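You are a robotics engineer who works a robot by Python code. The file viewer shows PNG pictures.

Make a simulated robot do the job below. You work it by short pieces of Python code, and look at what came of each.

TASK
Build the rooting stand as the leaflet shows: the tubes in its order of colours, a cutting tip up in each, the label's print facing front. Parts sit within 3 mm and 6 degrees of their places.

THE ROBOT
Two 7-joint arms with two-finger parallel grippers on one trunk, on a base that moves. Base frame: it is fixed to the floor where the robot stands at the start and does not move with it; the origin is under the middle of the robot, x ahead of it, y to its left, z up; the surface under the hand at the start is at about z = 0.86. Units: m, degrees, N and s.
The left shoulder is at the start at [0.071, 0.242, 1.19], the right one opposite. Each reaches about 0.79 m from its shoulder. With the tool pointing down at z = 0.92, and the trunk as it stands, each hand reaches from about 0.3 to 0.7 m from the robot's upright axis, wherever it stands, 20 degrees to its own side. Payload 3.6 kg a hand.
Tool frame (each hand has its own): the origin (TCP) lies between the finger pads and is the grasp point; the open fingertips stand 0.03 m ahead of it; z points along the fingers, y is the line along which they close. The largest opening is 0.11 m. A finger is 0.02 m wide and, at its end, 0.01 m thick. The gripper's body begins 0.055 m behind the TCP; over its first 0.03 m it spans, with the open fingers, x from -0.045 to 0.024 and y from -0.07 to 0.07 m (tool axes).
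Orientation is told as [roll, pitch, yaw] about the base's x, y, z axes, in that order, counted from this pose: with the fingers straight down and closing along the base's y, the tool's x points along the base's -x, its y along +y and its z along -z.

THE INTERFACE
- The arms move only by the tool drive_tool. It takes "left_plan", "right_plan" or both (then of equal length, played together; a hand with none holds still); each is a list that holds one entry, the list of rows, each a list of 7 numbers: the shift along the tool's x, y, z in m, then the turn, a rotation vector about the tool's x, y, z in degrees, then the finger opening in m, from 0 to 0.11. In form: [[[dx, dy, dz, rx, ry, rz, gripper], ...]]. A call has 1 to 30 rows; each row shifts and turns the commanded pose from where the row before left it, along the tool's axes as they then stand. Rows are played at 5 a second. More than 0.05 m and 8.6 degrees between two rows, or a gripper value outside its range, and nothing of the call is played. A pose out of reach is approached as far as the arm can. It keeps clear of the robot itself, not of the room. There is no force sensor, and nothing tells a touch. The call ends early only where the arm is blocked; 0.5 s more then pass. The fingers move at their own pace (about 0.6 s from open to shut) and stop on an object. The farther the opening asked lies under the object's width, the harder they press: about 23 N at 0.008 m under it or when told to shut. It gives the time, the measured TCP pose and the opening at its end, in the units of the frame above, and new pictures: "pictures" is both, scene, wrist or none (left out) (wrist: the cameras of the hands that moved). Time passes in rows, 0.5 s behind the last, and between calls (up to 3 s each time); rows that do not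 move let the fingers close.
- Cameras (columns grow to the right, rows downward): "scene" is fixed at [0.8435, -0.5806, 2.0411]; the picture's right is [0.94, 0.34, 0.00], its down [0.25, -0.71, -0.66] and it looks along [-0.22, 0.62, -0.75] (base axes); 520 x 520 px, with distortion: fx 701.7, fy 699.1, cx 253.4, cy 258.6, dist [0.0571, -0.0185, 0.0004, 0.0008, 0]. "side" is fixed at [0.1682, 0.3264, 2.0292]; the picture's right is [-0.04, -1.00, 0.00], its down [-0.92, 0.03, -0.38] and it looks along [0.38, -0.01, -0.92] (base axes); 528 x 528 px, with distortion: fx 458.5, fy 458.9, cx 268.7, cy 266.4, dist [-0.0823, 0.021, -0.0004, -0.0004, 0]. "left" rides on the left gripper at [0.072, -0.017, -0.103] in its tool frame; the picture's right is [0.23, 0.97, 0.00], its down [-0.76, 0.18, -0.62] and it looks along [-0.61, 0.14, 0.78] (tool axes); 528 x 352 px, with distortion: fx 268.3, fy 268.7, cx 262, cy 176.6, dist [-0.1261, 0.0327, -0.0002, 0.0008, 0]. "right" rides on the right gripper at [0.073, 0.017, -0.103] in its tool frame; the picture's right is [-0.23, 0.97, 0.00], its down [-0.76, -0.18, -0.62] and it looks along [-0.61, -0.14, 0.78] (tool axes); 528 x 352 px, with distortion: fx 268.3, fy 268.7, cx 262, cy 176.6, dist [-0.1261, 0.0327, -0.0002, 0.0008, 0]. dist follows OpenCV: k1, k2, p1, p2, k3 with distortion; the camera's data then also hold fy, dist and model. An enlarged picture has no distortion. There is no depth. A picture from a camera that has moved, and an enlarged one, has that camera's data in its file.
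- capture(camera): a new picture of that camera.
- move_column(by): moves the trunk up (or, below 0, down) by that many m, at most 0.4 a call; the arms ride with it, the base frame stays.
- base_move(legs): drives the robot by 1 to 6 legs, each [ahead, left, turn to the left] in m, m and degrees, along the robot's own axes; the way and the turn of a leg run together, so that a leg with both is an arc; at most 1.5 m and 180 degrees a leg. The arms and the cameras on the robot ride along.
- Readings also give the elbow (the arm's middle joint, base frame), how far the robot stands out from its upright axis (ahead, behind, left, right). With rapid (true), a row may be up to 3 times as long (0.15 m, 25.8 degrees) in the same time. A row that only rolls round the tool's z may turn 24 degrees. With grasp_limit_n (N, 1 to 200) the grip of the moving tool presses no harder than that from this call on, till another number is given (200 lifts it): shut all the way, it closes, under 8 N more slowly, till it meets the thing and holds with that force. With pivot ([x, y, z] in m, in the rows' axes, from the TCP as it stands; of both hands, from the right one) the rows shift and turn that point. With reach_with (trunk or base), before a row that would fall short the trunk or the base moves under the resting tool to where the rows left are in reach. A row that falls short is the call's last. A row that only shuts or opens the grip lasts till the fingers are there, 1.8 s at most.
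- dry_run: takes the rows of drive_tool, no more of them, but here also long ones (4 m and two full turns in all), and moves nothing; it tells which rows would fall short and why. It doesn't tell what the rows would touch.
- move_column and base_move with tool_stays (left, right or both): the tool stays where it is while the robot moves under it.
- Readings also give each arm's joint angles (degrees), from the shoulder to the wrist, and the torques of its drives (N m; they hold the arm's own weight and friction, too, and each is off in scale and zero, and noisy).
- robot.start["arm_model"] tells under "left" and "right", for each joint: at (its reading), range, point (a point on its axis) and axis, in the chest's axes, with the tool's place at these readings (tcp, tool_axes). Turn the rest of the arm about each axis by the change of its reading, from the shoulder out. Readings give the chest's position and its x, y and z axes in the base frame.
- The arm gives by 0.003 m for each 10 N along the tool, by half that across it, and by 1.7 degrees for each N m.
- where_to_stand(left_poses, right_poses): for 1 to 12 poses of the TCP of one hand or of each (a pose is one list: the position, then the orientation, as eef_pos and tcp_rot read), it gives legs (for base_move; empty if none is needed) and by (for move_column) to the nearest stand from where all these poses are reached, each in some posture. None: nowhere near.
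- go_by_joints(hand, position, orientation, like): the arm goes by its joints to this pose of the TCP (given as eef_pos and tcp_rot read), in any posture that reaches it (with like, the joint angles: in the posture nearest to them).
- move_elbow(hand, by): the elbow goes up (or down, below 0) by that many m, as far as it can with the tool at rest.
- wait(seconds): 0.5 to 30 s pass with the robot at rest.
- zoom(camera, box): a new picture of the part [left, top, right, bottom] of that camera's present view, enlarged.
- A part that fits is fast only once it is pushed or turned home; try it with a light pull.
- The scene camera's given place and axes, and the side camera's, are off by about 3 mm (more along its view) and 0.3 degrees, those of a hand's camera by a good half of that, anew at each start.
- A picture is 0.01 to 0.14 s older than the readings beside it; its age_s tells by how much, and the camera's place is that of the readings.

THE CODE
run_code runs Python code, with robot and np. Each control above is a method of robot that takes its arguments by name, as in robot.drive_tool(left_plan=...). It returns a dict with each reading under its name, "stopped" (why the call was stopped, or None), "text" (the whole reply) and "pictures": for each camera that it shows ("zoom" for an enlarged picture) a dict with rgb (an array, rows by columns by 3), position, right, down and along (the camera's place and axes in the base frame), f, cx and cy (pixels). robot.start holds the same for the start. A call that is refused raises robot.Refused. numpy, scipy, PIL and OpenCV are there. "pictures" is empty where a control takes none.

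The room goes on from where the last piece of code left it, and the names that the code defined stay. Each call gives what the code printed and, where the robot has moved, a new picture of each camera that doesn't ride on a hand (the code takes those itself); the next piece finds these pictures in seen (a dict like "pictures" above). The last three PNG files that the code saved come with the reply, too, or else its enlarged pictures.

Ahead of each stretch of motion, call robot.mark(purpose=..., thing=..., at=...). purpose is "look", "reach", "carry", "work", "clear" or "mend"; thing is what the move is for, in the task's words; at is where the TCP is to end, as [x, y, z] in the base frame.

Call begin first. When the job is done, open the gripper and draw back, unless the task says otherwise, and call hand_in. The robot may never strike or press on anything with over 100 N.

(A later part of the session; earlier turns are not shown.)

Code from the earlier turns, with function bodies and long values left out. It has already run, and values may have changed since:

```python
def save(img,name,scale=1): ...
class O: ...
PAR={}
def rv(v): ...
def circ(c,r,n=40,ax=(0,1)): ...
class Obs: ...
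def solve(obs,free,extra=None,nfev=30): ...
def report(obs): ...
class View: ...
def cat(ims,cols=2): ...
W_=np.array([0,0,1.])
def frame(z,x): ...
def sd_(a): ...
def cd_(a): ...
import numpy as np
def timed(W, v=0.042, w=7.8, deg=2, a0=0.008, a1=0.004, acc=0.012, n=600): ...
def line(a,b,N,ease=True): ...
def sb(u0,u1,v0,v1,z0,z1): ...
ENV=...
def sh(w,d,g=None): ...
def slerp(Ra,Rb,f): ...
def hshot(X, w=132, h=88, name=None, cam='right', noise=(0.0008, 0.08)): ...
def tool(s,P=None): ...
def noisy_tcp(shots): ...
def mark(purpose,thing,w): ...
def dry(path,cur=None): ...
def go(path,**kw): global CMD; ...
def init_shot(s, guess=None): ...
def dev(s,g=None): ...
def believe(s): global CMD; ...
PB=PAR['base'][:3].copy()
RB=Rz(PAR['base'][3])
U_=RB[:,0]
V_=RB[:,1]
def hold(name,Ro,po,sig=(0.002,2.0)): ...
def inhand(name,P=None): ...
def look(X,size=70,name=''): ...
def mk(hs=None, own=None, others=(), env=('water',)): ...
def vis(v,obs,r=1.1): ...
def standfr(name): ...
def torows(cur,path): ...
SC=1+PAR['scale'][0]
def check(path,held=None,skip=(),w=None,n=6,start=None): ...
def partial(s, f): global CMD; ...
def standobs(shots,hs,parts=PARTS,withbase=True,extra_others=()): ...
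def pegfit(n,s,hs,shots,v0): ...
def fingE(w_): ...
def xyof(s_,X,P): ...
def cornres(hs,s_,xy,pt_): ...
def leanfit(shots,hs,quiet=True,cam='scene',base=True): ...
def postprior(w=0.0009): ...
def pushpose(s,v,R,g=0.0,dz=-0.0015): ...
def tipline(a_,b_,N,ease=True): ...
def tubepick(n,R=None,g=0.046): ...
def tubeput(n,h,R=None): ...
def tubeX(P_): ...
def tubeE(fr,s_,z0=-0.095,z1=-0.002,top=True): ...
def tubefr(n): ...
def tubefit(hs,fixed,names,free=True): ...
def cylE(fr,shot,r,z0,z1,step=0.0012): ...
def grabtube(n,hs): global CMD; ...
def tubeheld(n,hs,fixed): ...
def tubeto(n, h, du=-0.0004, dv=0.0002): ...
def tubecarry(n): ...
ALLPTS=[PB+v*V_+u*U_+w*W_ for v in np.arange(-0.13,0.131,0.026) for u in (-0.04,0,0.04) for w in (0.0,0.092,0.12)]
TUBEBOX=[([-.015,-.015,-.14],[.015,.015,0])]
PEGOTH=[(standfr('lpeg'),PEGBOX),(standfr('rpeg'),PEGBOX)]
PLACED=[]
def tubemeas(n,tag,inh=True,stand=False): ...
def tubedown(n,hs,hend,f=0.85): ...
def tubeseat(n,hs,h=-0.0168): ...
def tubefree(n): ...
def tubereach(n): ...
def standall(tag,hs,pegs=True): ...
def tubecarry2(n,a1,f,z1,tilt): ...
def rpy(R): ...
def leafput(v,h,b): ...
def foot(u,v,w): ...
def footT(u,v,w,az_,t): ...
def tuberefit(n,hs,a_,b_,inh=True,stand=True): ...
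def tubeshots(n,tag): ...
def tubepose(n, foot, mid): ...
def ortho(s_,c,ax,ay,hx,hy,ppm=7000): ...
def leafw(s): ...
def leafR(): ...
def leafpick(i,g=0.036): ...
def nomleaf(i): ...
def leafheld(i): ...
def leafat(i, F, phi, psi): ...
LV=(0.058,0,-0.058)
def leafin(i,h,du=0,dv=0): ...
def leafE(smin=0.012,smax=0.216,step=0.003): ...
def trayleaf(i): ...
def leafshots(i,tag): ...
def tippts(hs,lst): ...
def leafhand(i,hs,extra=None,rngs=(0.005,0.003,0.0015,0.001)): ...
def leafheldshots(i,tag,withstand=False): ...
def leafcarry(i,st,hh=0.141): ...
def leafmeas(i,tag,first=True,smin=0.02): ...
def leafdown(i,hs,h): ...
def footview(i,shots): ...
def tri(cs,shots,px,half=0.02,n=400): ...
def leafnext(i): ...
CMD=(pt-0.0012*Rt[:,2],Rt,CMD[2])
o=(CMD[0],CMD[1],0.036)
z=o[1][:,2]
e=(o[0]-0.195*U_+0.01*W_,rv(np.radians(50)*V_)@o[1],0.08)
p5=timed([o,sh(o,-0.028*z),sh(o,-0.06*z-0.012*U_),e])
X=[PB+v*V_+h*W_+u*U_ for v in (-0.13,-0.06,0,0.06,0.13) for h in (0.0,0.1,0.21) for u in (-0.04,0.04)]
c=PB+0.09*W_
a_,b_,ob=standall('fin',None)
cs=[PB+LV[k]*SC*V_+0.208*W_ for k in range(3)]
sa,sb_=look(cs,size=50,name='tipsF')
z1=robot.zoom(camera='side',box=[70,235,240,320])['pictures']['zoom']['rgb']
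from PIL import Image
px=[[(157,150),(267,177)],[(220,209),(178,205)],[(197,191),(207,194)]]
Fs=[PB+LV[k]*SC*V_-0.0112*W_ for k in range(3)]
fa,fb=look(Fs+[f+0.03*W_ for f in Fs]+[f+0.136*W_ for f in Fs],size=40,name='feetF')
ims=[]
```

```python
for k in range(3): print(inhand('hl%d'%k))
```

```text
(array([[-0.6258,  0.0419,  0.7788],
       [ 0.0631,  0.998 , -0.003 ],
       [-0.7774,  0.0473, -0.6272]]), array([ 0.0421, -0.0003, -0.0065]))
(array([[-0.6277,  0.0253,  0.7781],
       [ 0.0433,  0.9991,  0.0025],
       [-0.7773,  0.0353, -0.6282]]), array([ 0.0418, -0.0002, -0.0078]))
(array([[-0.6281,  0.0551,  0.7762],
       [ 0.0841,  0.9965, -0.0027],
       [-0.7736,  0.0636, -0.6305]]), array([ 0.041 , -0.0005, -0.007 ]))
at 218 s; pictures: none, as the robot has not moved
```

```python
Ro0=np.array([[-cd_(51),0,sd_(51)],[0,1,0],[-sd_(51),0,-cd_(51)]]); hold('hl0',Ro0,np.array([0.0435,0,-0.009]),sig=(0.0015,1.5))
F0=PB+LV[0]*SC*V_+0.0003*U_-0.0112*W_; T0=PB+LV[0]*SC*V_+0.0071*U_-0.0001*V_+0.2087*W_
lean=np.arctan2((T0-F0)@U_,0.22); print('lean',np.degrees(lean))
upz=leafat(0,F0,90,PAR['base'][3]); E=rv(lean*V_)
gp=(F0+E@(upz[0]-F0),E@upz[1],0.036); print(((gp[0]+gp[1]@inhand('hl0')[1]-T0)@RB*1e3).round(2))
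z=gp[1][:,2]; pre0=sh(gp,-0.040*z)
ENV['sleaf0']=sb(0.000,0.011,LV[0]-0.012,LV[0]+0.012,0.124,0.213)
ENV['sleaf1']=sb(-0.006,0.003,LV[1]-0.012,LV[1]+0.012,0.124,0.213)
ENV['sleaf2']=sb(-0.004,0.004,LV[2]-0.012,LV[2]+0.012,0.124,0.213)
m1=sh(gp,-0.068*z-0.012*U_)
m0=(0.5*(CMD[0]+m1[0])-0.012*U_+0.004*W_,slerp(CMD[1],gp[1],0.55),0.05)
p6=timed([CMD,m0,m1,pre0]); check(p6,n=8,start=CMD); print(dry(p6)); print([round(x[2],3) for x in p6])
print(np.array([(x[0]-PB)@RB for x in p6]).round(3))
check(p6+line(pre0,gp,5),n=6,start=CMD); print(robot.dry_run(right_plan=[torows(CMD,p6+[gp])])['text'][:300])
```

```text
lean 1.7703968054540675
[-0.    0.1  -0.01]
rows 13 | clear: finger/sleaf0 17@12, finger/sleaf1 20@12, finger/sgreen 46@12
   joints: min margin 9 (J2, row 0), max err 0.0000, end [  57  115  -58  122 -152   74   65] m=12
every row is in reach
[0.078, 0.075, 0.071, 0.066, 0.059, 0.052, 0.046, 0.042, 0.039, 0.037, 0.036, 0.036, 0.036]
[[-0.21  -0.055  0.182]
 [-0.204 -0.049  0.184]
 [-0.196 -0.04   0.187]
 [-0.185 -0.029  0.191]
 [-0.17  -0.015  0.195]
 [-0.152  0.001  0.201]
 [-0.133  0.017  0.205]
 [-0.113  0.032  0.209]
 [-0.092  0.045  0.209]
 [-0.073  0.053  0.207]
 [-0.059  0.057  0.202]
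 [-0.049  0.058  0.198]
 [-0.045  0.058  0.196]]
rows 18 | clear: finger/sleaf0 6@16, finger/sleaf1 13@17, finger/sgreen 18@17, finger/sorange 23@17, finger/lpostt 27@17, body/sleaf1 36@17
   joints: min margin 9 (J2, row 0), max err 0.0000, end [  46  112  -55  115 -151   65   71] m=12
every row is in reach
at 218 s; pictures: scene, side
```

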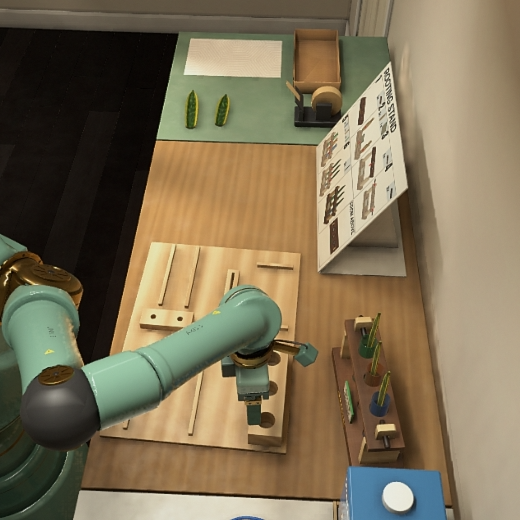

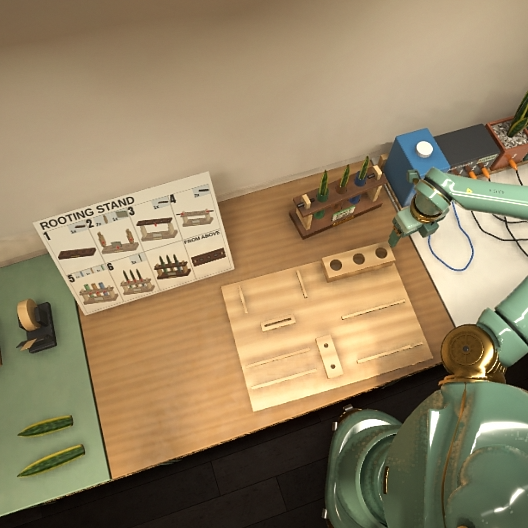

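```python
def handvs(tag):
    hs=hshot(np.vstack([ALLPTS,[PB+LV[k]*V_+h*W_ for k in range(3) for h in (0.13,0.16,0.19,0.21)]]),name='hM'+tag); init_shot(hs)
    LB=[([-0.004,-0.012,-0.22],[0.004,0.012,0])]
    lf=[((lambda k,du:(lambda P:(frame(W_,-U_),PB+LV[k]*SC*V_+du*U_+0.209*W_)))(k,du),LB) for k,du in enumerate((0.004,-0.002,0.0))]
    TB=[(standfr('s'+m),TUBEBOX) for m in PLACED]
    obS=[o for o in standobs([hs],hs,extra_others=lf+PEGOTH+TB) if o.name!='slabel']
    obS+=[Obs(hs,standfr('s'+m),circ([0,0,0],0.015,48),name=m,sig=0.0002,mask=mk(hs,None,lf)) for m in PLACED]
    PAR[hs.key]=np.zeros(6)
    for r_ in (0.003,0.002,0.001,0.0007):
        for o in obS: o.search(r_,thr=1.8)
        solve(obS,[hs.key],noisy_tcp([hs]))
    report(obS); R,p=tool(hs); print(dev(hs),'uvw',((p-CMD[0])@RB*1e3).round(2)); return hs,obS
mark('mend','cutting',pre0); ok=go(p6)
hM,ob=handvs('0')
save(vis(View(hM,PB+LV[0]*V_+0.15*W_,0.10,900).gam(),ob,0.6).img,'a.png')
```

```text
t=220.6 stopped=None w=0.0358 reading-cmd mm [-1.7  2.1 -0.3] deg [-0.45  0.06 -0.23] q [52.6, 115.5, -55.3, 122.0, -150.7, 73.2, 66.7] tau [3.59, 10.37, 6.94, -1.23, -0.86, -0.39, 0.0] chest z 1.1891
hM0       rpost      n=172 med|e|=0.11 in=0.95
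hM0       lpost      n= 15 med|e|=0.09 in=0.87
hM0       srail      n=150 med|e|=0.09 in=0.98
hM0       base       n= 57 med|e|=0.02 in=0.91
hM0       green      n= 30 med|e|=0.12 in=0.67
hM0       orange     n= 28 med|e|=0.07 in=0.86
hM0       blue       n= 34 med|e|=0.05 in=0.94
true-cmd mm [-1.09  0.63 -0.37] deg [-0.34  0.07 -0.27] uvw [-0.75  1.01 -0.37]
at 221 s; pictures: scene, side, a.png
```

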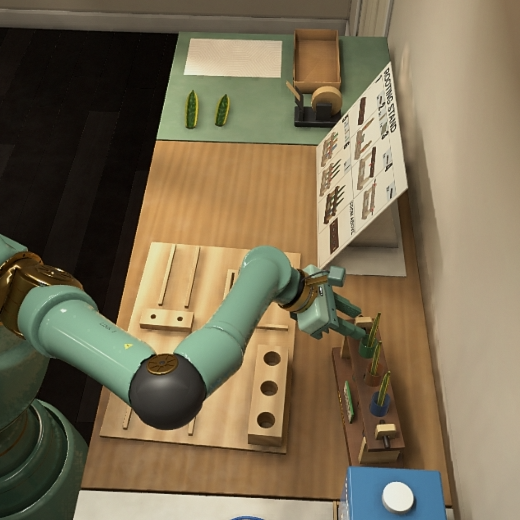

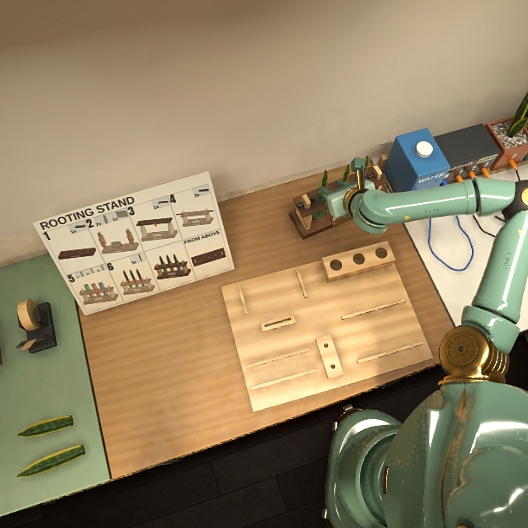

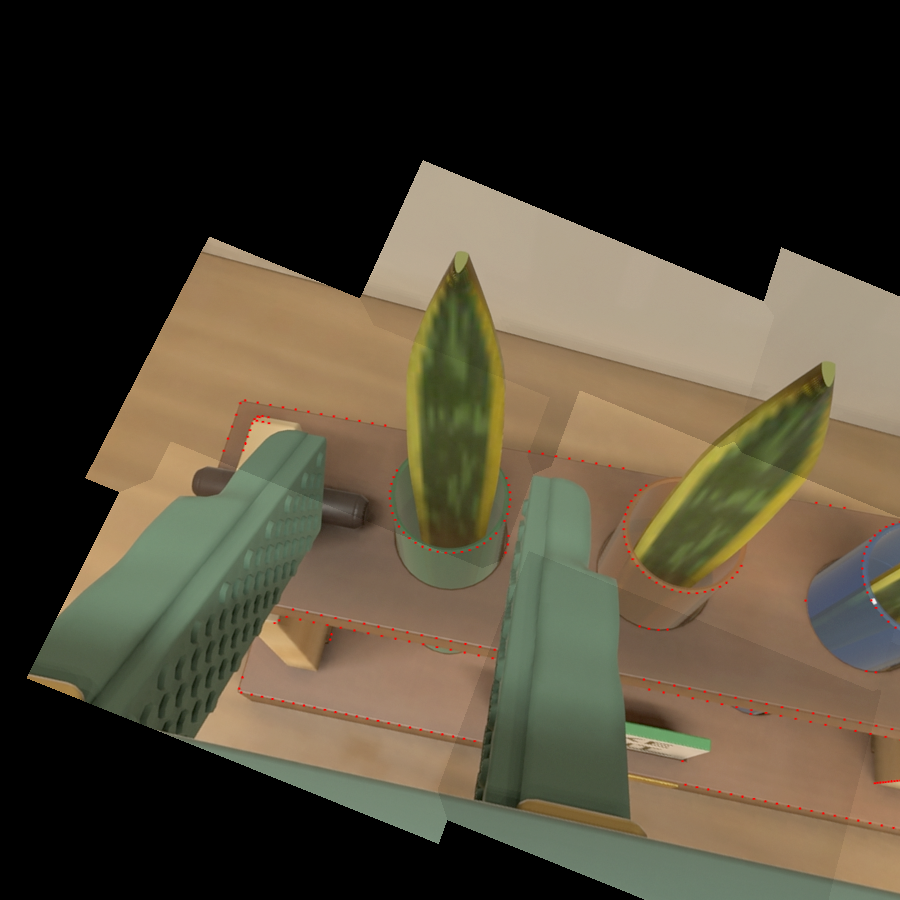

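```python
partial(hM,0.8)
pth=line(CMD,(gp[0],gp[1],0.036),5); check(pth)
mark('mend','cutting',gp); ok=go(pth)
hM1,ob=handvs('1')
Rt,pt=tool(hM1); print('tip in tool',(Rt.T@(T0-pt)*1e3).round(2),'foot',(Rt.T@(F0-pt)*1e3).round(2))
v=vis(View(hM1,PB+LV[0]*V_+0.17*W_,0.06,900).gam(),ob,0.6); v.dots(v.uv(np.array([T0])),(0,0,255),3)
save(v.img,'a.png')
```

```text
rows 5 | clear: finger/sleaf0 6@4, finger/sleaf1 13@4, finger/sgreen 18@4, finger/sorange 23@4, finger/lpostt 27@4, body/sleaf1 36@4
   joints: min margin 13 (J5, row 3), max err 0.0000, end [  43  113  -53  115 -151   64   72] m=13
t=222.0 stopped=None w=0.0358 reading-cmd mm [ 1.3 -1.4  0. ] deg [ 0.17 -0.22  0.19] q [52.3, 111.4, -58.9, 115.1, -152.5, 67.3, 67.9] tau [3.22, 10.54, 7.3, -1.35, -0.79, -0.37, 0.01] chest z 1.1891
hM1       rpost      n=103 med|e|=0.12 in=0.94
hM1       srail      n= 55 med|e|=0.10 in=0.82
hM1       base       n=  3 med|e|=0.20 in=1.00
hM1       green      n= 30 med|e|=0.13 in=0.60
hM1       orange     n= 18 med|e|=0.09 in=0.61
hM1       blue       n= 35 med|e|=0.04 in=1.00
true-cmd mm [ 0.83 -1.83  0.31] deg [ 0.28 -0.23  0.22] uvw [ 0.06 -2.01  0.31]
tip in tool [43.28 -1.94 -8.59] foot [-128.47   -1.42  128.9 ]
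at 222 s; pictures: scene, side, a.png
```

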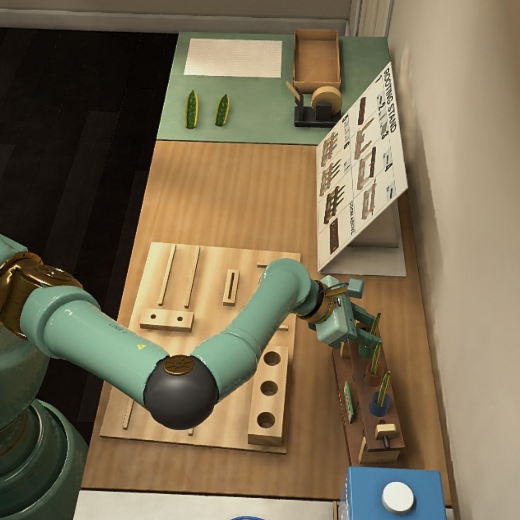

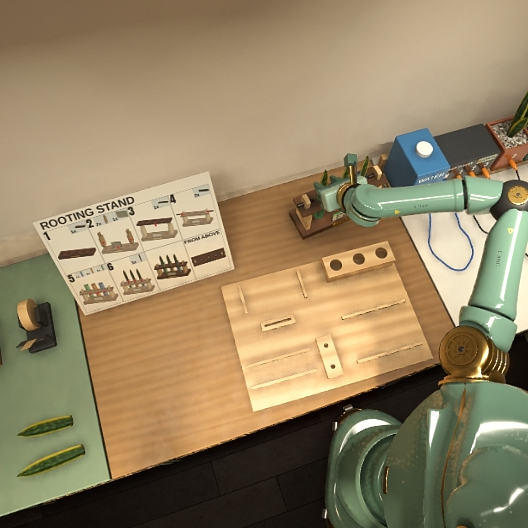

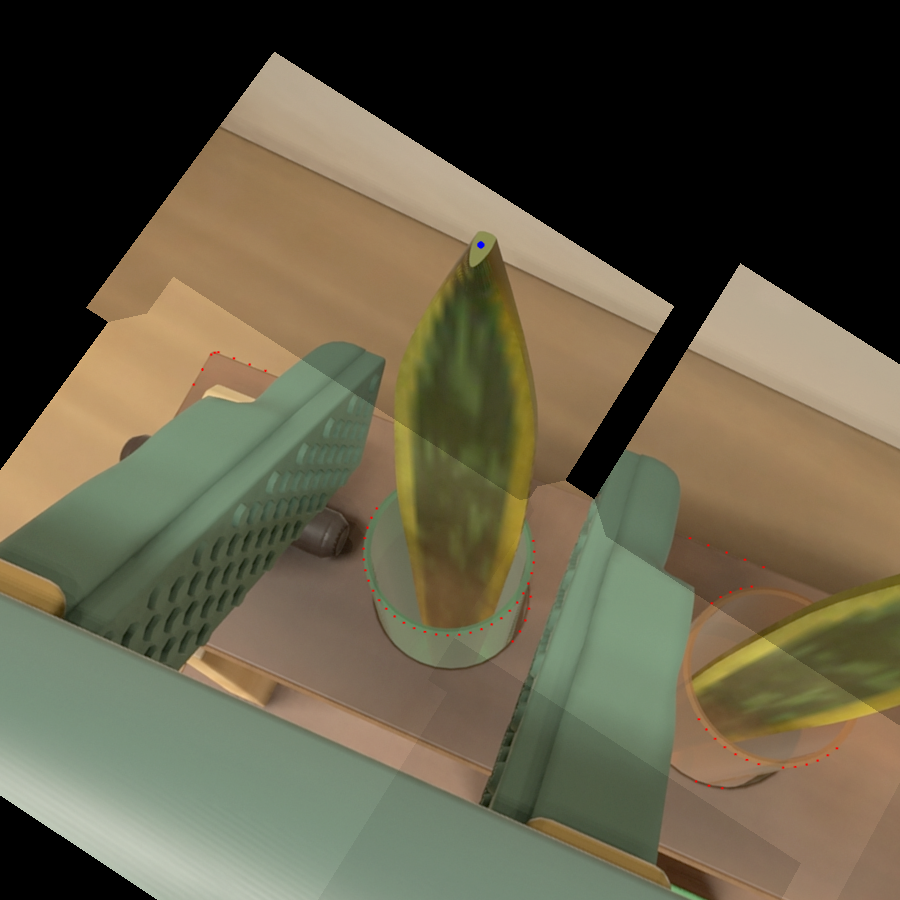

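```python
believe(hM1)
pkc=(CMD[0]-0.0019*CMD[1][:,1],CMD[1],0.0)
mark('mend','cutting',pkc); go([pkc],grasp_limit_n=10)
def tipfoot(k,tag):
    c=PB+LV[k]*SC*V_+0.208*W_; F=Fs[k]
    s1,s2=look([c,F,F+0.03*W_],size=40,name='tf'+tag)
    v=View(s1,F+0.015*W_,0.025,500).gam(0.6); v.dots(v.uv(np.array([F+0.006*j*V_+h*W_ for j in (1,-1) for h in (0,0.01,0.02,0.03,0.04)])),(255,0,0),1.2)
    save(cat([View(s_,c,0.025,500).gam().img for s_ in (s1,s2)]+[v.img],3),'b.png'); return c,s1,s2
cT,s1,s2=tipfoot(0,'a')
```

```text
t=223.2 stopped=None w=0.0212 reading-cmd mm [-0.8  0.7 -1.7] deg [-0.18 -0.02 -0.  ] q [52.1, 111.1, -58.7, 115.1, -152.7, 67.7, 67.9] tau [3.69, 10.8, 7.6, -0.51, -0.83, -0.37, -0.04] chest z 1.1891
at 223 s; pictures: scene, side, b.png
```

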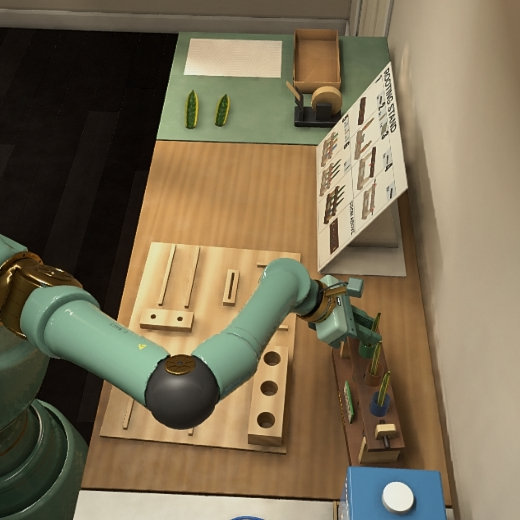

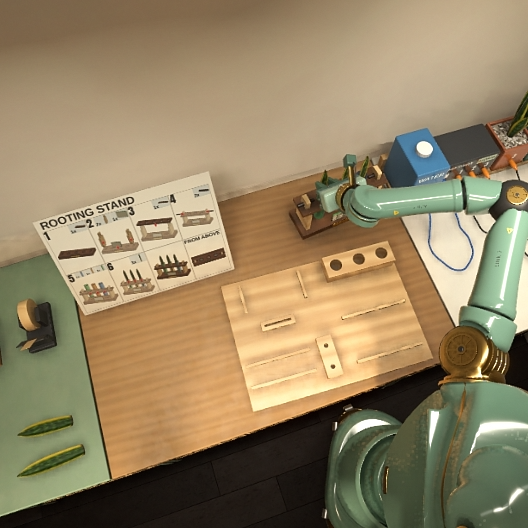

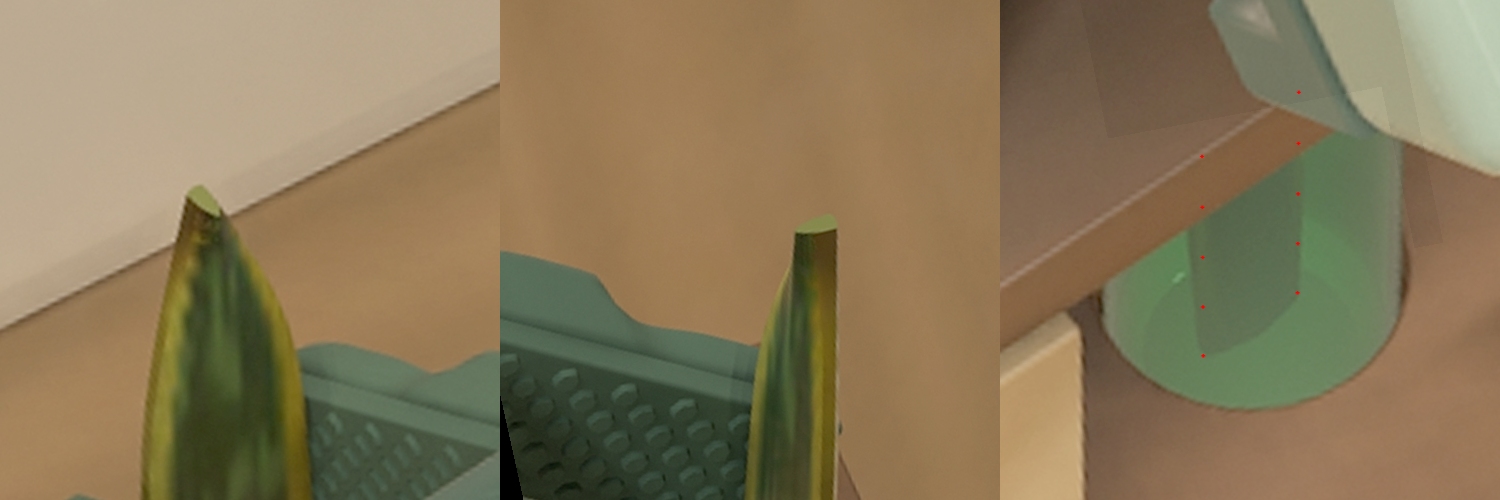

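```python
Tn,_=tri(cT,(s1,s2),[(202,201),(316,225)],half=0.025,n=500); print(((Tn-PB-LV[0]*SC*V_)@RB*1e3).round(2))
Fv=F0+0.0001*V_
d=(Tn-Fv); d/=np.linalg.norm(d); ax=np.cross(d,W_); print(np.degrees(ax@RB))
def about(f,dz): E=rv(f*ax); return (Fv+E@(CMD[0]-Fv)+dz*W_,E@CMD[1],0.0)
pth=[about(0.25,0.0008),about(0.7,0.0010),about(1.0,0.0006),about(1.0,0.0)]
check(pth,w=0.022,skip=('sleaf0',))
mark('mend','cutting',pth[-1]); go(pth)
cT,s1,s2=tipfoot(0,'b')
```

```text
[  7.23   0.36 208.58]
[ 0.0682 -1.8064  0.    ]
rows 4 | clear: finger/sgreen 18@3, finger/sleaf1 20@2, finger/sorange 28@3, finger/lpostt 32@3, body/sleaf1 38@0, finger/lpeg 40@3
   joints: min margin 8 (J5, row 2), max err 0.0000, end [  45  114  -56  117 -155   65   76] m=8
t=224.1 stopped=None w=0.0207 reading-cmd mm [-1.9  1.  -0. ] deg [-0.18  0.31  0.13] q [52.4, 111.9, -59.9, 117.4, -155.8, 68.0, 70.9] tau [3.11, 10.56, 7.1, -1.42, -0.8, -0.25, -0.1] chest z 1.1891
at 224 s; pictures: scene, side, b.png
```

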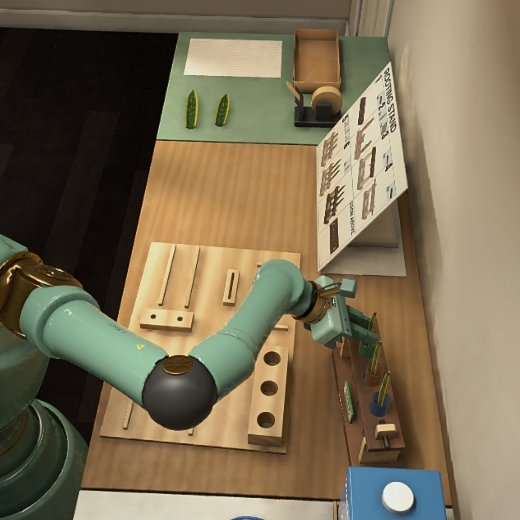

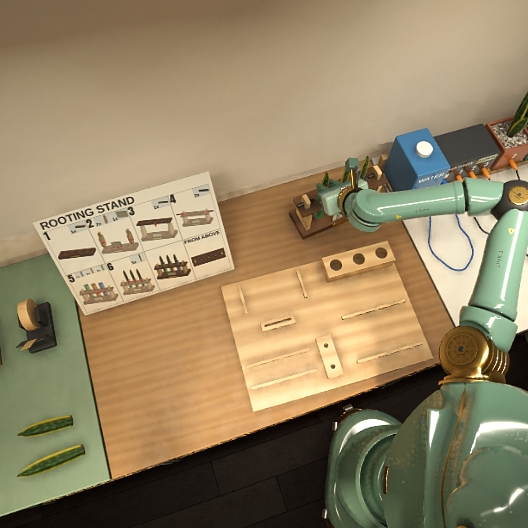

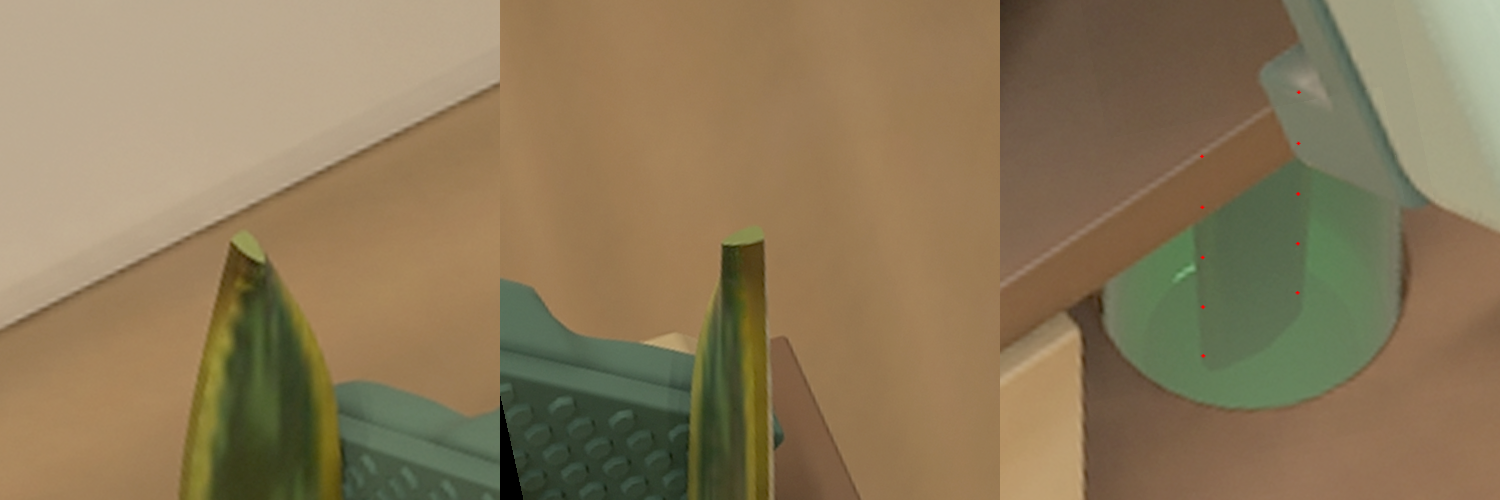

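```python
Tn,_=tri(cT,(s1,s2),[(248,247),(243,237)],half=0.025,n=500); print(((Tn-PB-LV[0]*SC*V_)@RB*1e3).round(2))
o=(CMD[0],CMD[1],0.036); mark('clear','cutting',o); go([o])
cT,s1,s2=tipfoot(0,'c')
ENV['sleaf0']=sb(-0.006,0.006,LV[0]-0.012,LV[0]+0.012,0.124,0.213)
z=o[1][:,2]
e=(o[0]-0.185*U_-0.03*V_+0.01*W_,rv(np.radians(50)*V_)@o[1],0.08)
p7=timed([o,sh(o,-0.028*z),sh(o,-0.06*z-0.012*U_),e]); check(p7,n=5); check(p7[3:],start=p7[2],n=5); print(dry(p7),e[0],[round(x[2],3) for x in p7])
```

```text
[ -0.5    0.62 209.61]
t=224.8 stopped=None w=0.0357 reading-cmd mm [-1.  -0.8 -0.2] deg [-0.24  0.29  0.05] q [52.4, 111.9, -59.8, 117.3, -155.7, 67.9, 70.8] tau [4.32, 10.58, 6.35, -1.54, -0.64, -0.44, -0.06] chest z 1.1891
rows 13 | clear: finger/sleaf0 6@0, finger/sleaf1 14@0, finger/sgreen 21@0, finger/sorange 25@0, finger/lpostt 30@0
   joints: min margin 8 (J5, row 0), max err 0.0000, end [  63  124  -57  126 -103   96   33] m=18
rows 10 | clear: finger/sleaf0 33@0, finger/sleaf1 36@0
   joints: min margin 14 (J4, row 1), max err 0.0000, end [  64  123  -57  126 -104   98   33] m=18
every row is in reach [0.6274 0.0484 1.063 ] [0.036, 0.036, 0.036, 0.041, 0.047, 0.053, 0.06, 0.066, 0.07, 0.074, 0.077, 0.079, 0.08]
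at 225 s; pictures: scene, side, b.png
```

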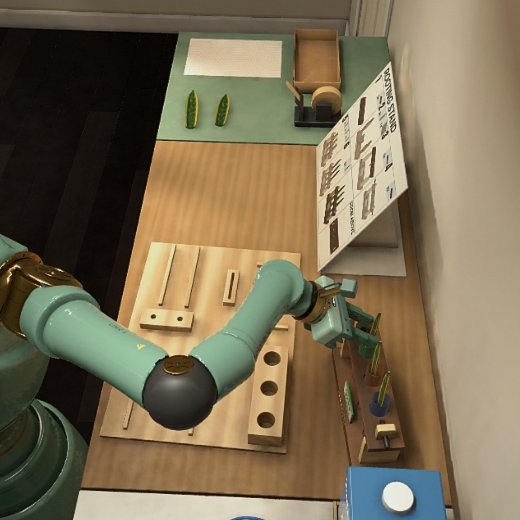

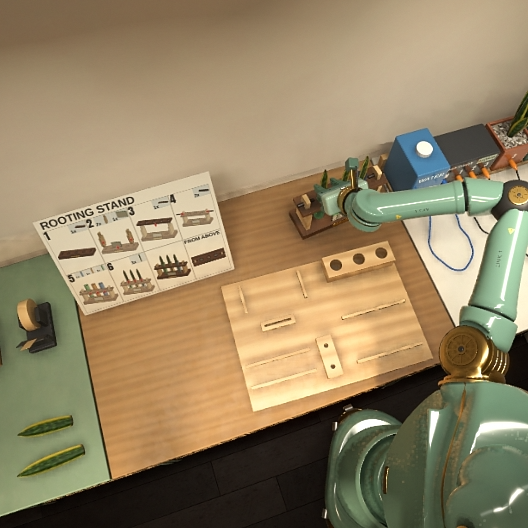

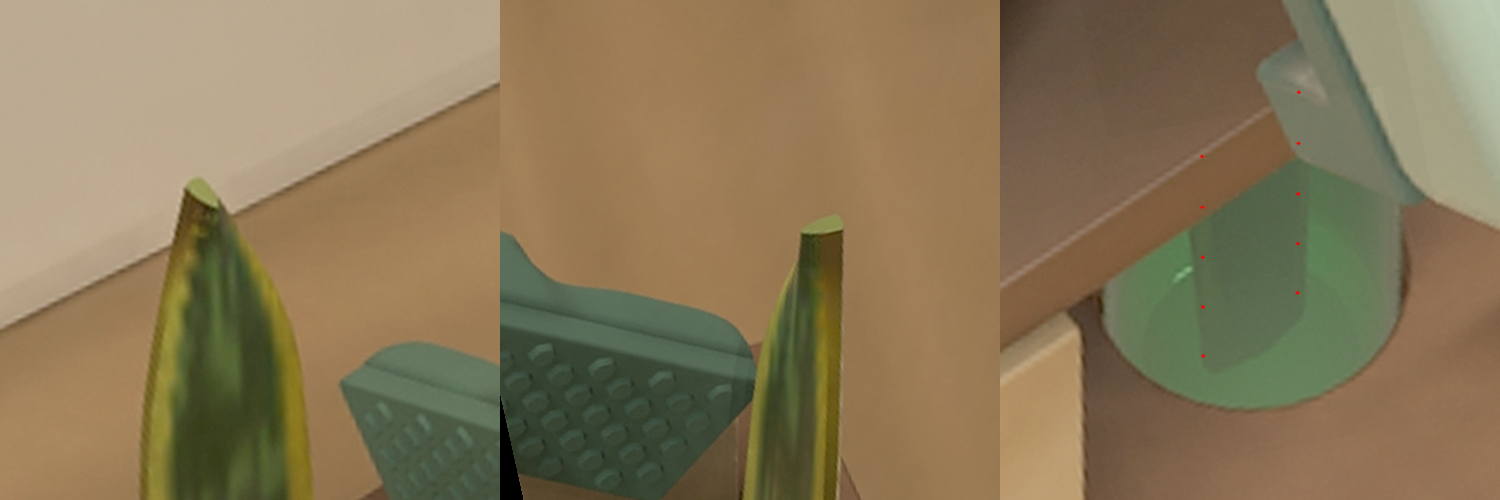

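```python
Tn,e_=tri(cT,(s1,s2),[(202,194),(322,225)],half=0.025,n=500); print('tip',((Tn-PB-LV[0]*SC*V_)@RB*1e3).round(2),e_)
hM2,ob=handvs('2')
Rt,pt=tool(hM2); print('tip in tool',(Rt.T@(Tn-pt)*1e3).round(2))
fa,fb=look([Fs[0],Fs[0]+0.02*W_],size=30,name='f0z')
v=View(fa,Fs[0]+0.004*W_,0.015,900).gam(0.6)
v.dots(v.uv(np.array([Fs[0]+a*U_+b*V_ for a in (-0.002,0,0.002) for b in (-0.006,0,0.006)])),(255,0,0),2)
v2=vis(View(hM2,PB+LV[0]*V_+0.17*W_,0.06,900).gam(),ob,0.6); v2.dots(v2.uv(np.array([Tn])),(0,0,255),3)
save(cat([v.img,v2.img],2),'a.png')
```

```text
tip [  7.74  -0.04 208.87] [0.1676]
hM2       rpost      n=110 med|e|=0.12 in=0.91
hM2       lpost      n=  1 med|e|=0.38 in=1.00
hM2       srail      n=123 med|e|=0.12 in=0.95
hM2       base       n=  5 med|e|=0.24 in=1.00
hM2       green      n= 30 med|e|=0.13 in=0.57
hM2       orange     n= 28 med|e|=0.05 in=0.86
hM2       blue       n= 34 med|e|=0.03 in=1.00
true-cmd mm [-0.69  0.    0.21] deg [-0.11  0.34  0.08] uvw [-0.63  0.27  0.21]
tip in tool [48.28 -0.04 -2.38]
at 225 s; pictures: a.png
```

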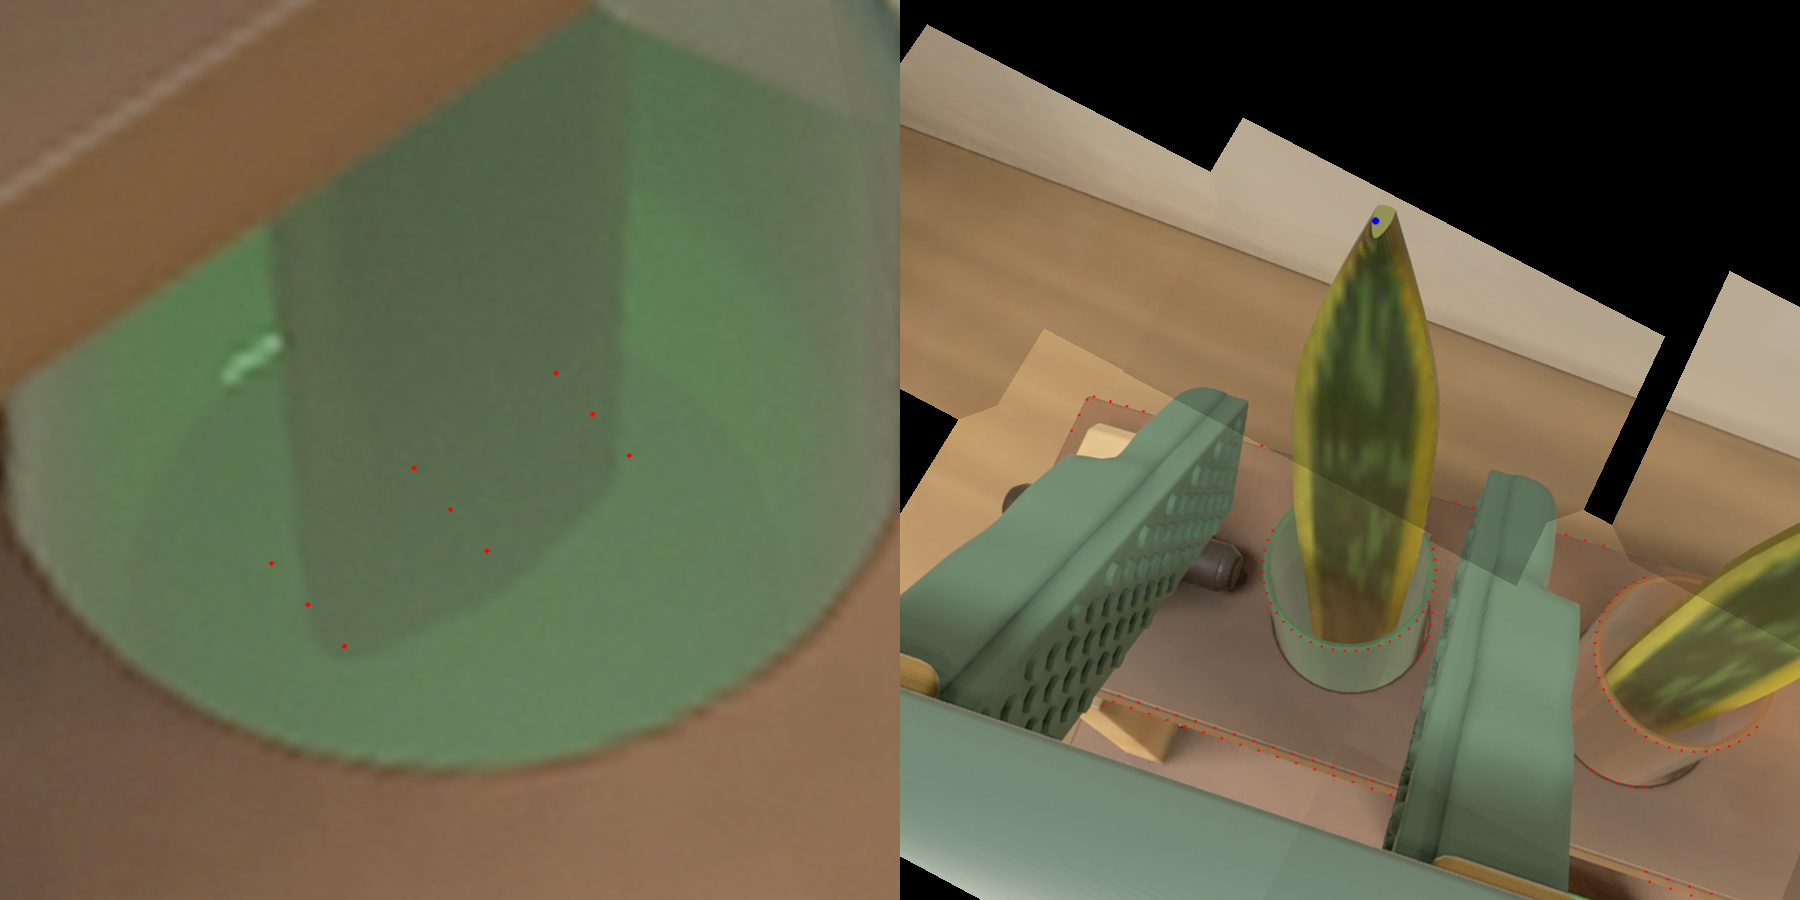

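```python
believe(hM2)
F0=PB+LV[0]*SC*V_-0.0016*U_+0.0005*V_-0.0112*W_; T0=Tn-0.0003*V_
Rt=CMD[1]; po=np.array([0.0435,0,-0.009])
Rn=rv(np.radians(1.2)*V_)@Rt
g2=(T0-Rn@po,Rn,0.033); print(((g2[0]-CMD[0])@RB*1e3).round(2))
pth=line(CMD,g2,2)+[(g2[0],g2[1],0.0)]
check(pth,w=0.033,skip=('sleaf0',))
mark('mend','cutting',g2); go(pth,grasp_limit_n=3)
cT,s1,s2=tipfoot(0,'d')
```

```text
[ 7.33 -0.22 -0.02]
rows 3 | clear: finger/sleaf1 14@1, finger/sgreen 18@1, finger/sorange 24@1, finger/lpostt 28@1, body/sleaf1 35@1, finger/lpeg 40@1
   joints: min margin 10 (J5, row 0), max err 0.0000, end [  46  113  -56  115 -152   65   72] m=11
t=227.7 stopped=None w=0.0213 reading-cmd mm [-2.   1.6 -0.4] deg [-0.23 -0.31  0.04] q [52.0, 111.0, -58.7, 115.2, -153.4, 67.7, 68.3] tau [3.64, 10.46, 6.48, -1.03, -0.41, -0.41, 0.01] chest z 1.1891
at 228 s; pictures: scene, side, b.png
```

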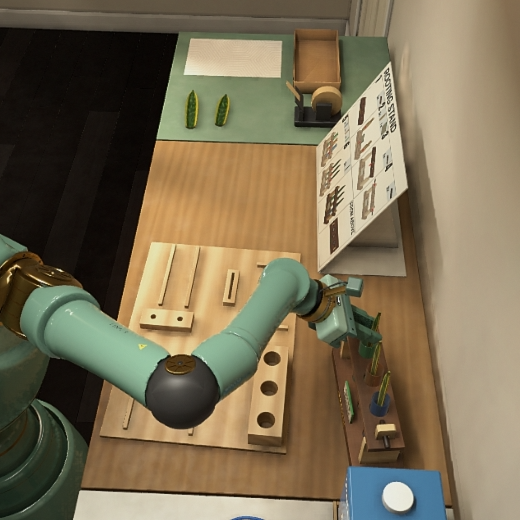

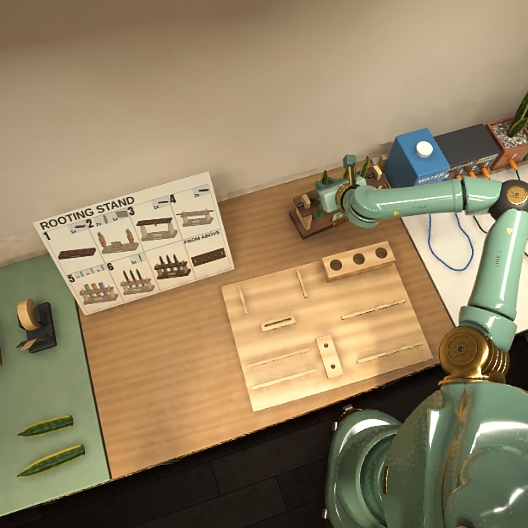

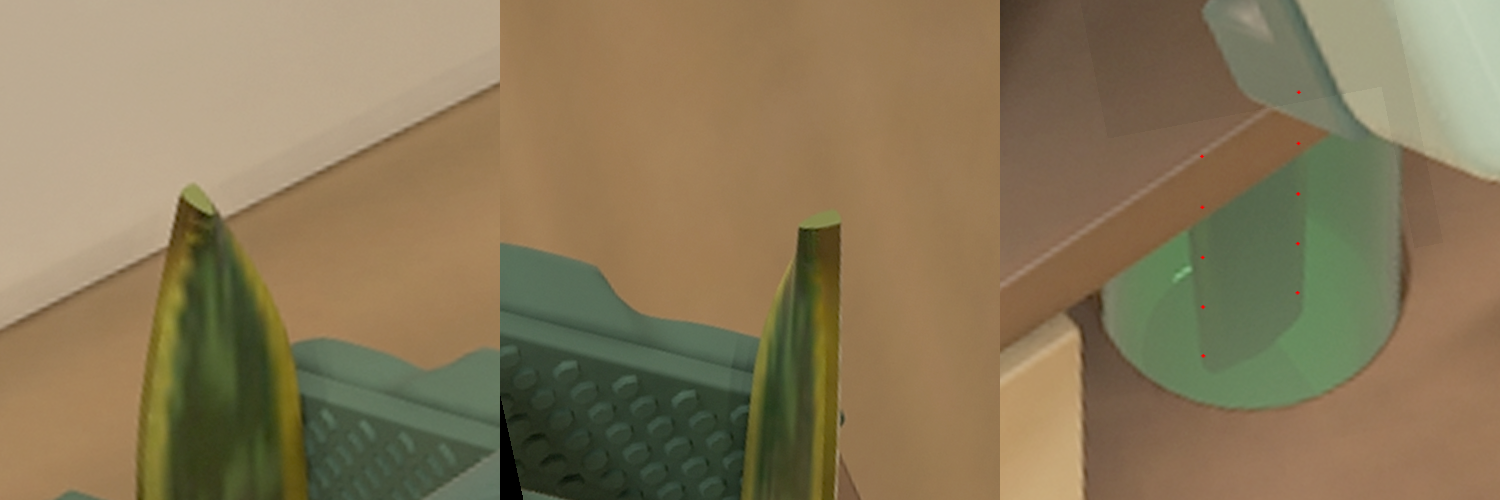

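```python
Tn,_=tri(cT,(s1,s2),[(197,200),(319,221)],half=0.025,n=500); print(((Tn-PB-LV[0]*SC*V_)@RB*1e3).round(2))
Fv=F0.copy()
d=(Tn-(Fv+0.0005*U_)); d/=np.linalg.norm(d); ax=np.cross(d,W_); print(np.degrees(ax@RB))
pth=[about(0.15,-0.0003),about(0.45,-0.0005),about(0.8,-0.0006),about(1.0,-0.0006)]
check(pth,w=0.022,skip=('sleaf0',))
mark('mend','cutting',pth[-1]); go(pth,grasp_limit_n=2)
cT,s1,s2=tipfoot(0,'e')
```

```text
[  7.65   0.7  208.62]
[ 0.0513 -2.2788  0.    ]
rows 4 | clear: finger/sgreen 17@3, finger/sleaf1 20@2, finger/sorange 27@3, finger/lpostt 32@2, body/sleaf1 36@0, finger/lpeg 40@3
   joints: min margin 7 (J5, row 3), max err 0.0000, end [  45  114  -56  118 -157   65   77] m=7
t=229.2 stopped=None w=0.0213 reading-cmd mm [-1.   2.5  0.2] deg [-0.1  -0.39 -0.11] q [52.3, 111.7, -60.5, 118.0, -158.6, 68.2, 72.9] tau [1.89, 8.78, 5.44, -1.09, -0.35, -0.26, 0.09] chest z 1.1891
at 229 s; pictures: scene, side, b.png
```

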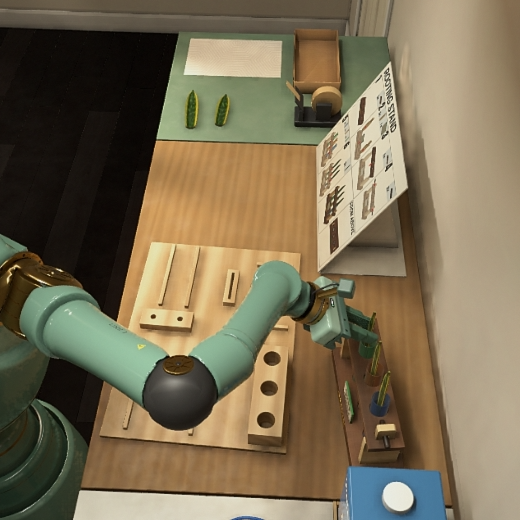

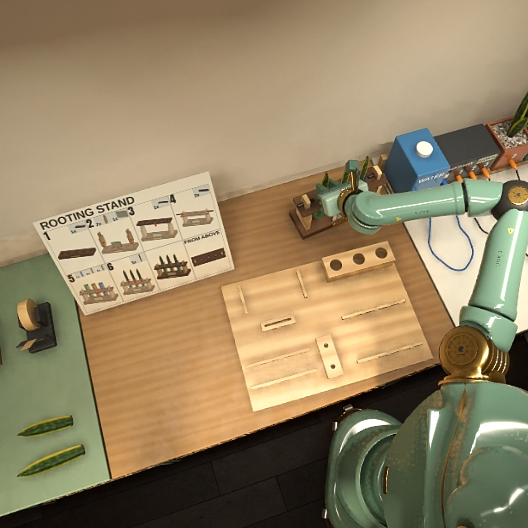

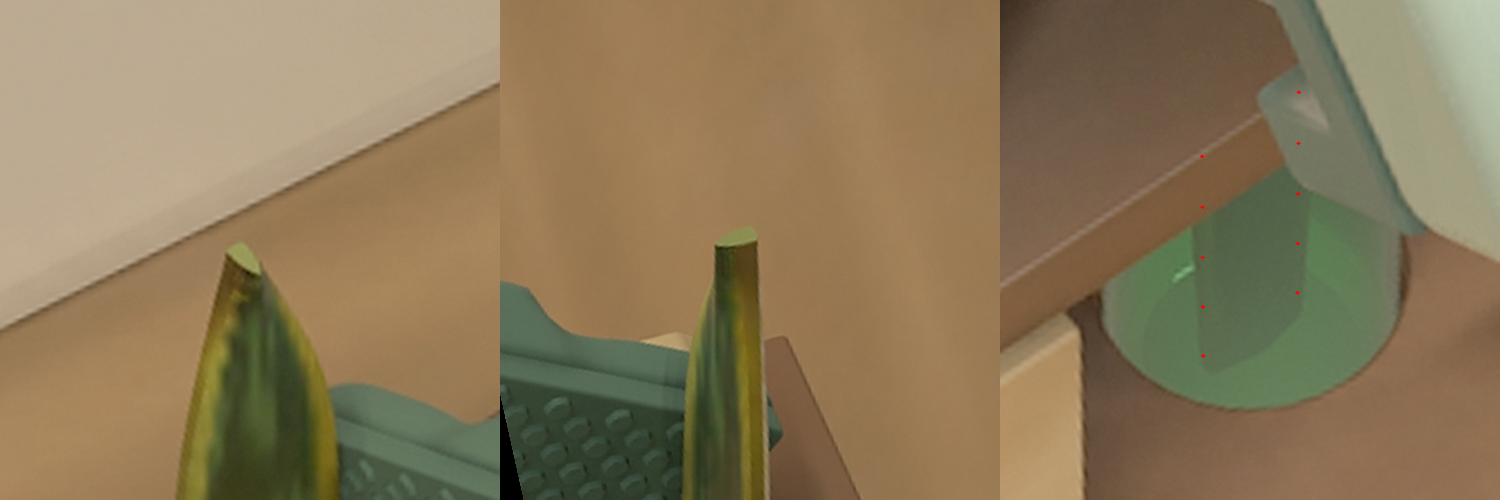

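```python
Tn,e_=tri(cT,(s1,s2),[(243,259),(237,238)],half=0.025,n=500); print(((Tn-PB-LV[0]*SC*V_)@RB*1e3).round(2),e_)
d=(Tn-(Fv-0.0003*U_)); d/=np.linalg.norm(d); ax=np.cross(d,W_); print(np.degrees(ax@RB))
pth=[about(1.0,0.0)]
mark('mend','cutting',pth[-1]); go(pth,grasp_limit_n=1)
cT,s1,s2=tipfoot(0,'f')
```

```text
[ -0.81   1.47 208.58] [0.0671]
[ 0.2539 -0.2838  0.    ]
t=230.0 stopped=None w=0.0212 reading-cmd mm [-0.6  2.  -1.4] deg [ 0.08 -0.22 -0.08] q [52.6, 112.0, -61.3, 118.2, -158.9, 67.4, 73.9] tau [2.93, 10.2, 5.8, -0.68, -0.59, -0.35, -0.01] chest z 1.1891
at 230 s; pictures: scene, side, b.png
```

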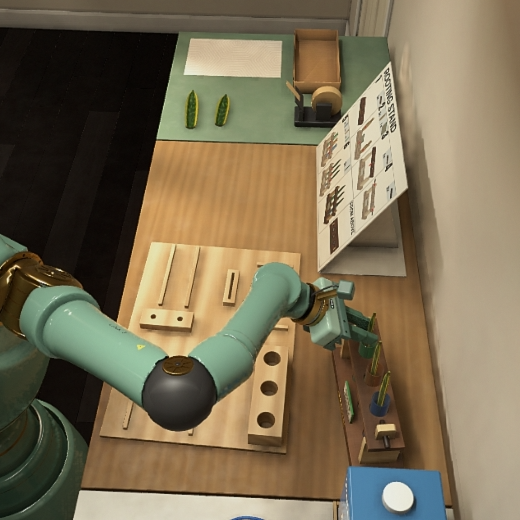

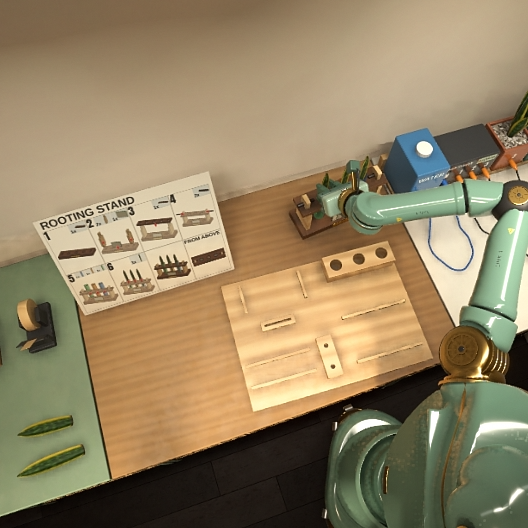

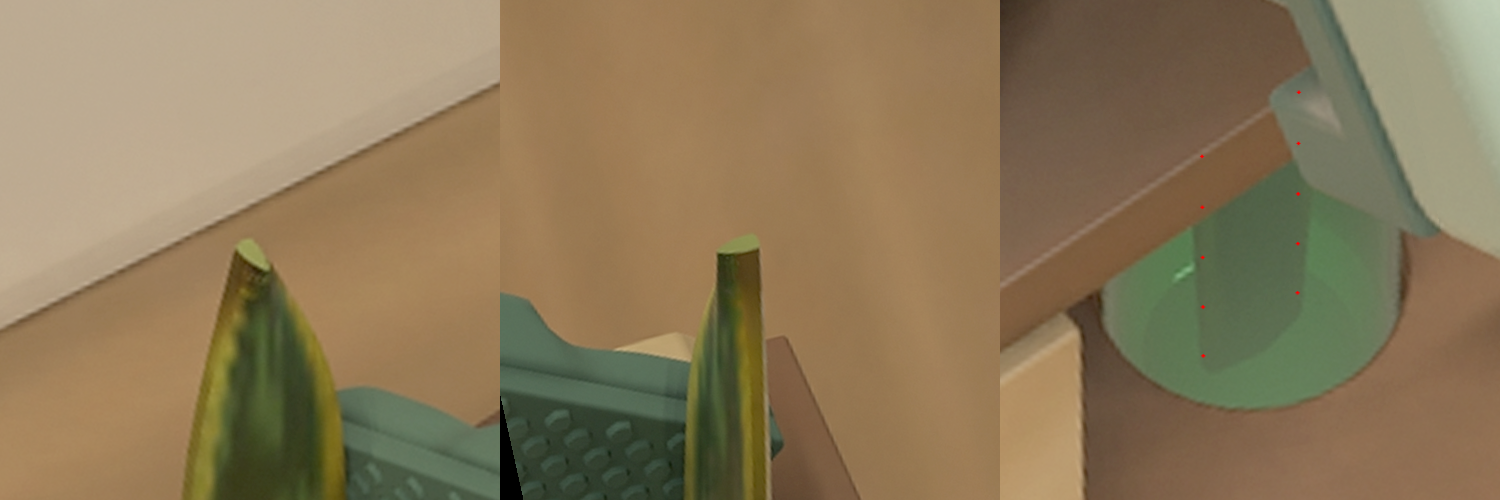

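```python
Tn,e_=tri(cT,(s1,s2),[(252,254),(238,245)],half=0.025,n=500); print(((Tn-PB-LV[0]*SC*V_)@RB*1e3).round(2),e_)
n1=(CMD[0]-0.0007*U_,CMD[1],0.0)
o=(n1[0],n1[1],0.036); mark('clear','cutting',o); go([n1,n1,n1,n1,(n1[0],n1[1],0.026),o])
cT,s1,s2=tipfoot(0,'g')
```

```text
[ -1.04   0.47 208.78] [0.1192]
t=232.0 stopped=None w=0.0362 reading-cmd mm [-1.4  3.8 -1.4] deg [ 0.1 -0.1 -0.1] q [52.6, 112.2, -61.3, 118.4, -158.8, 67.4, 74.0] tau [2.98, 10.07, 6.43, -1.4, -0.8, -0.34, 0.05] chest z 1.1891
at 232 s; pictures: scene, side, b.png
```

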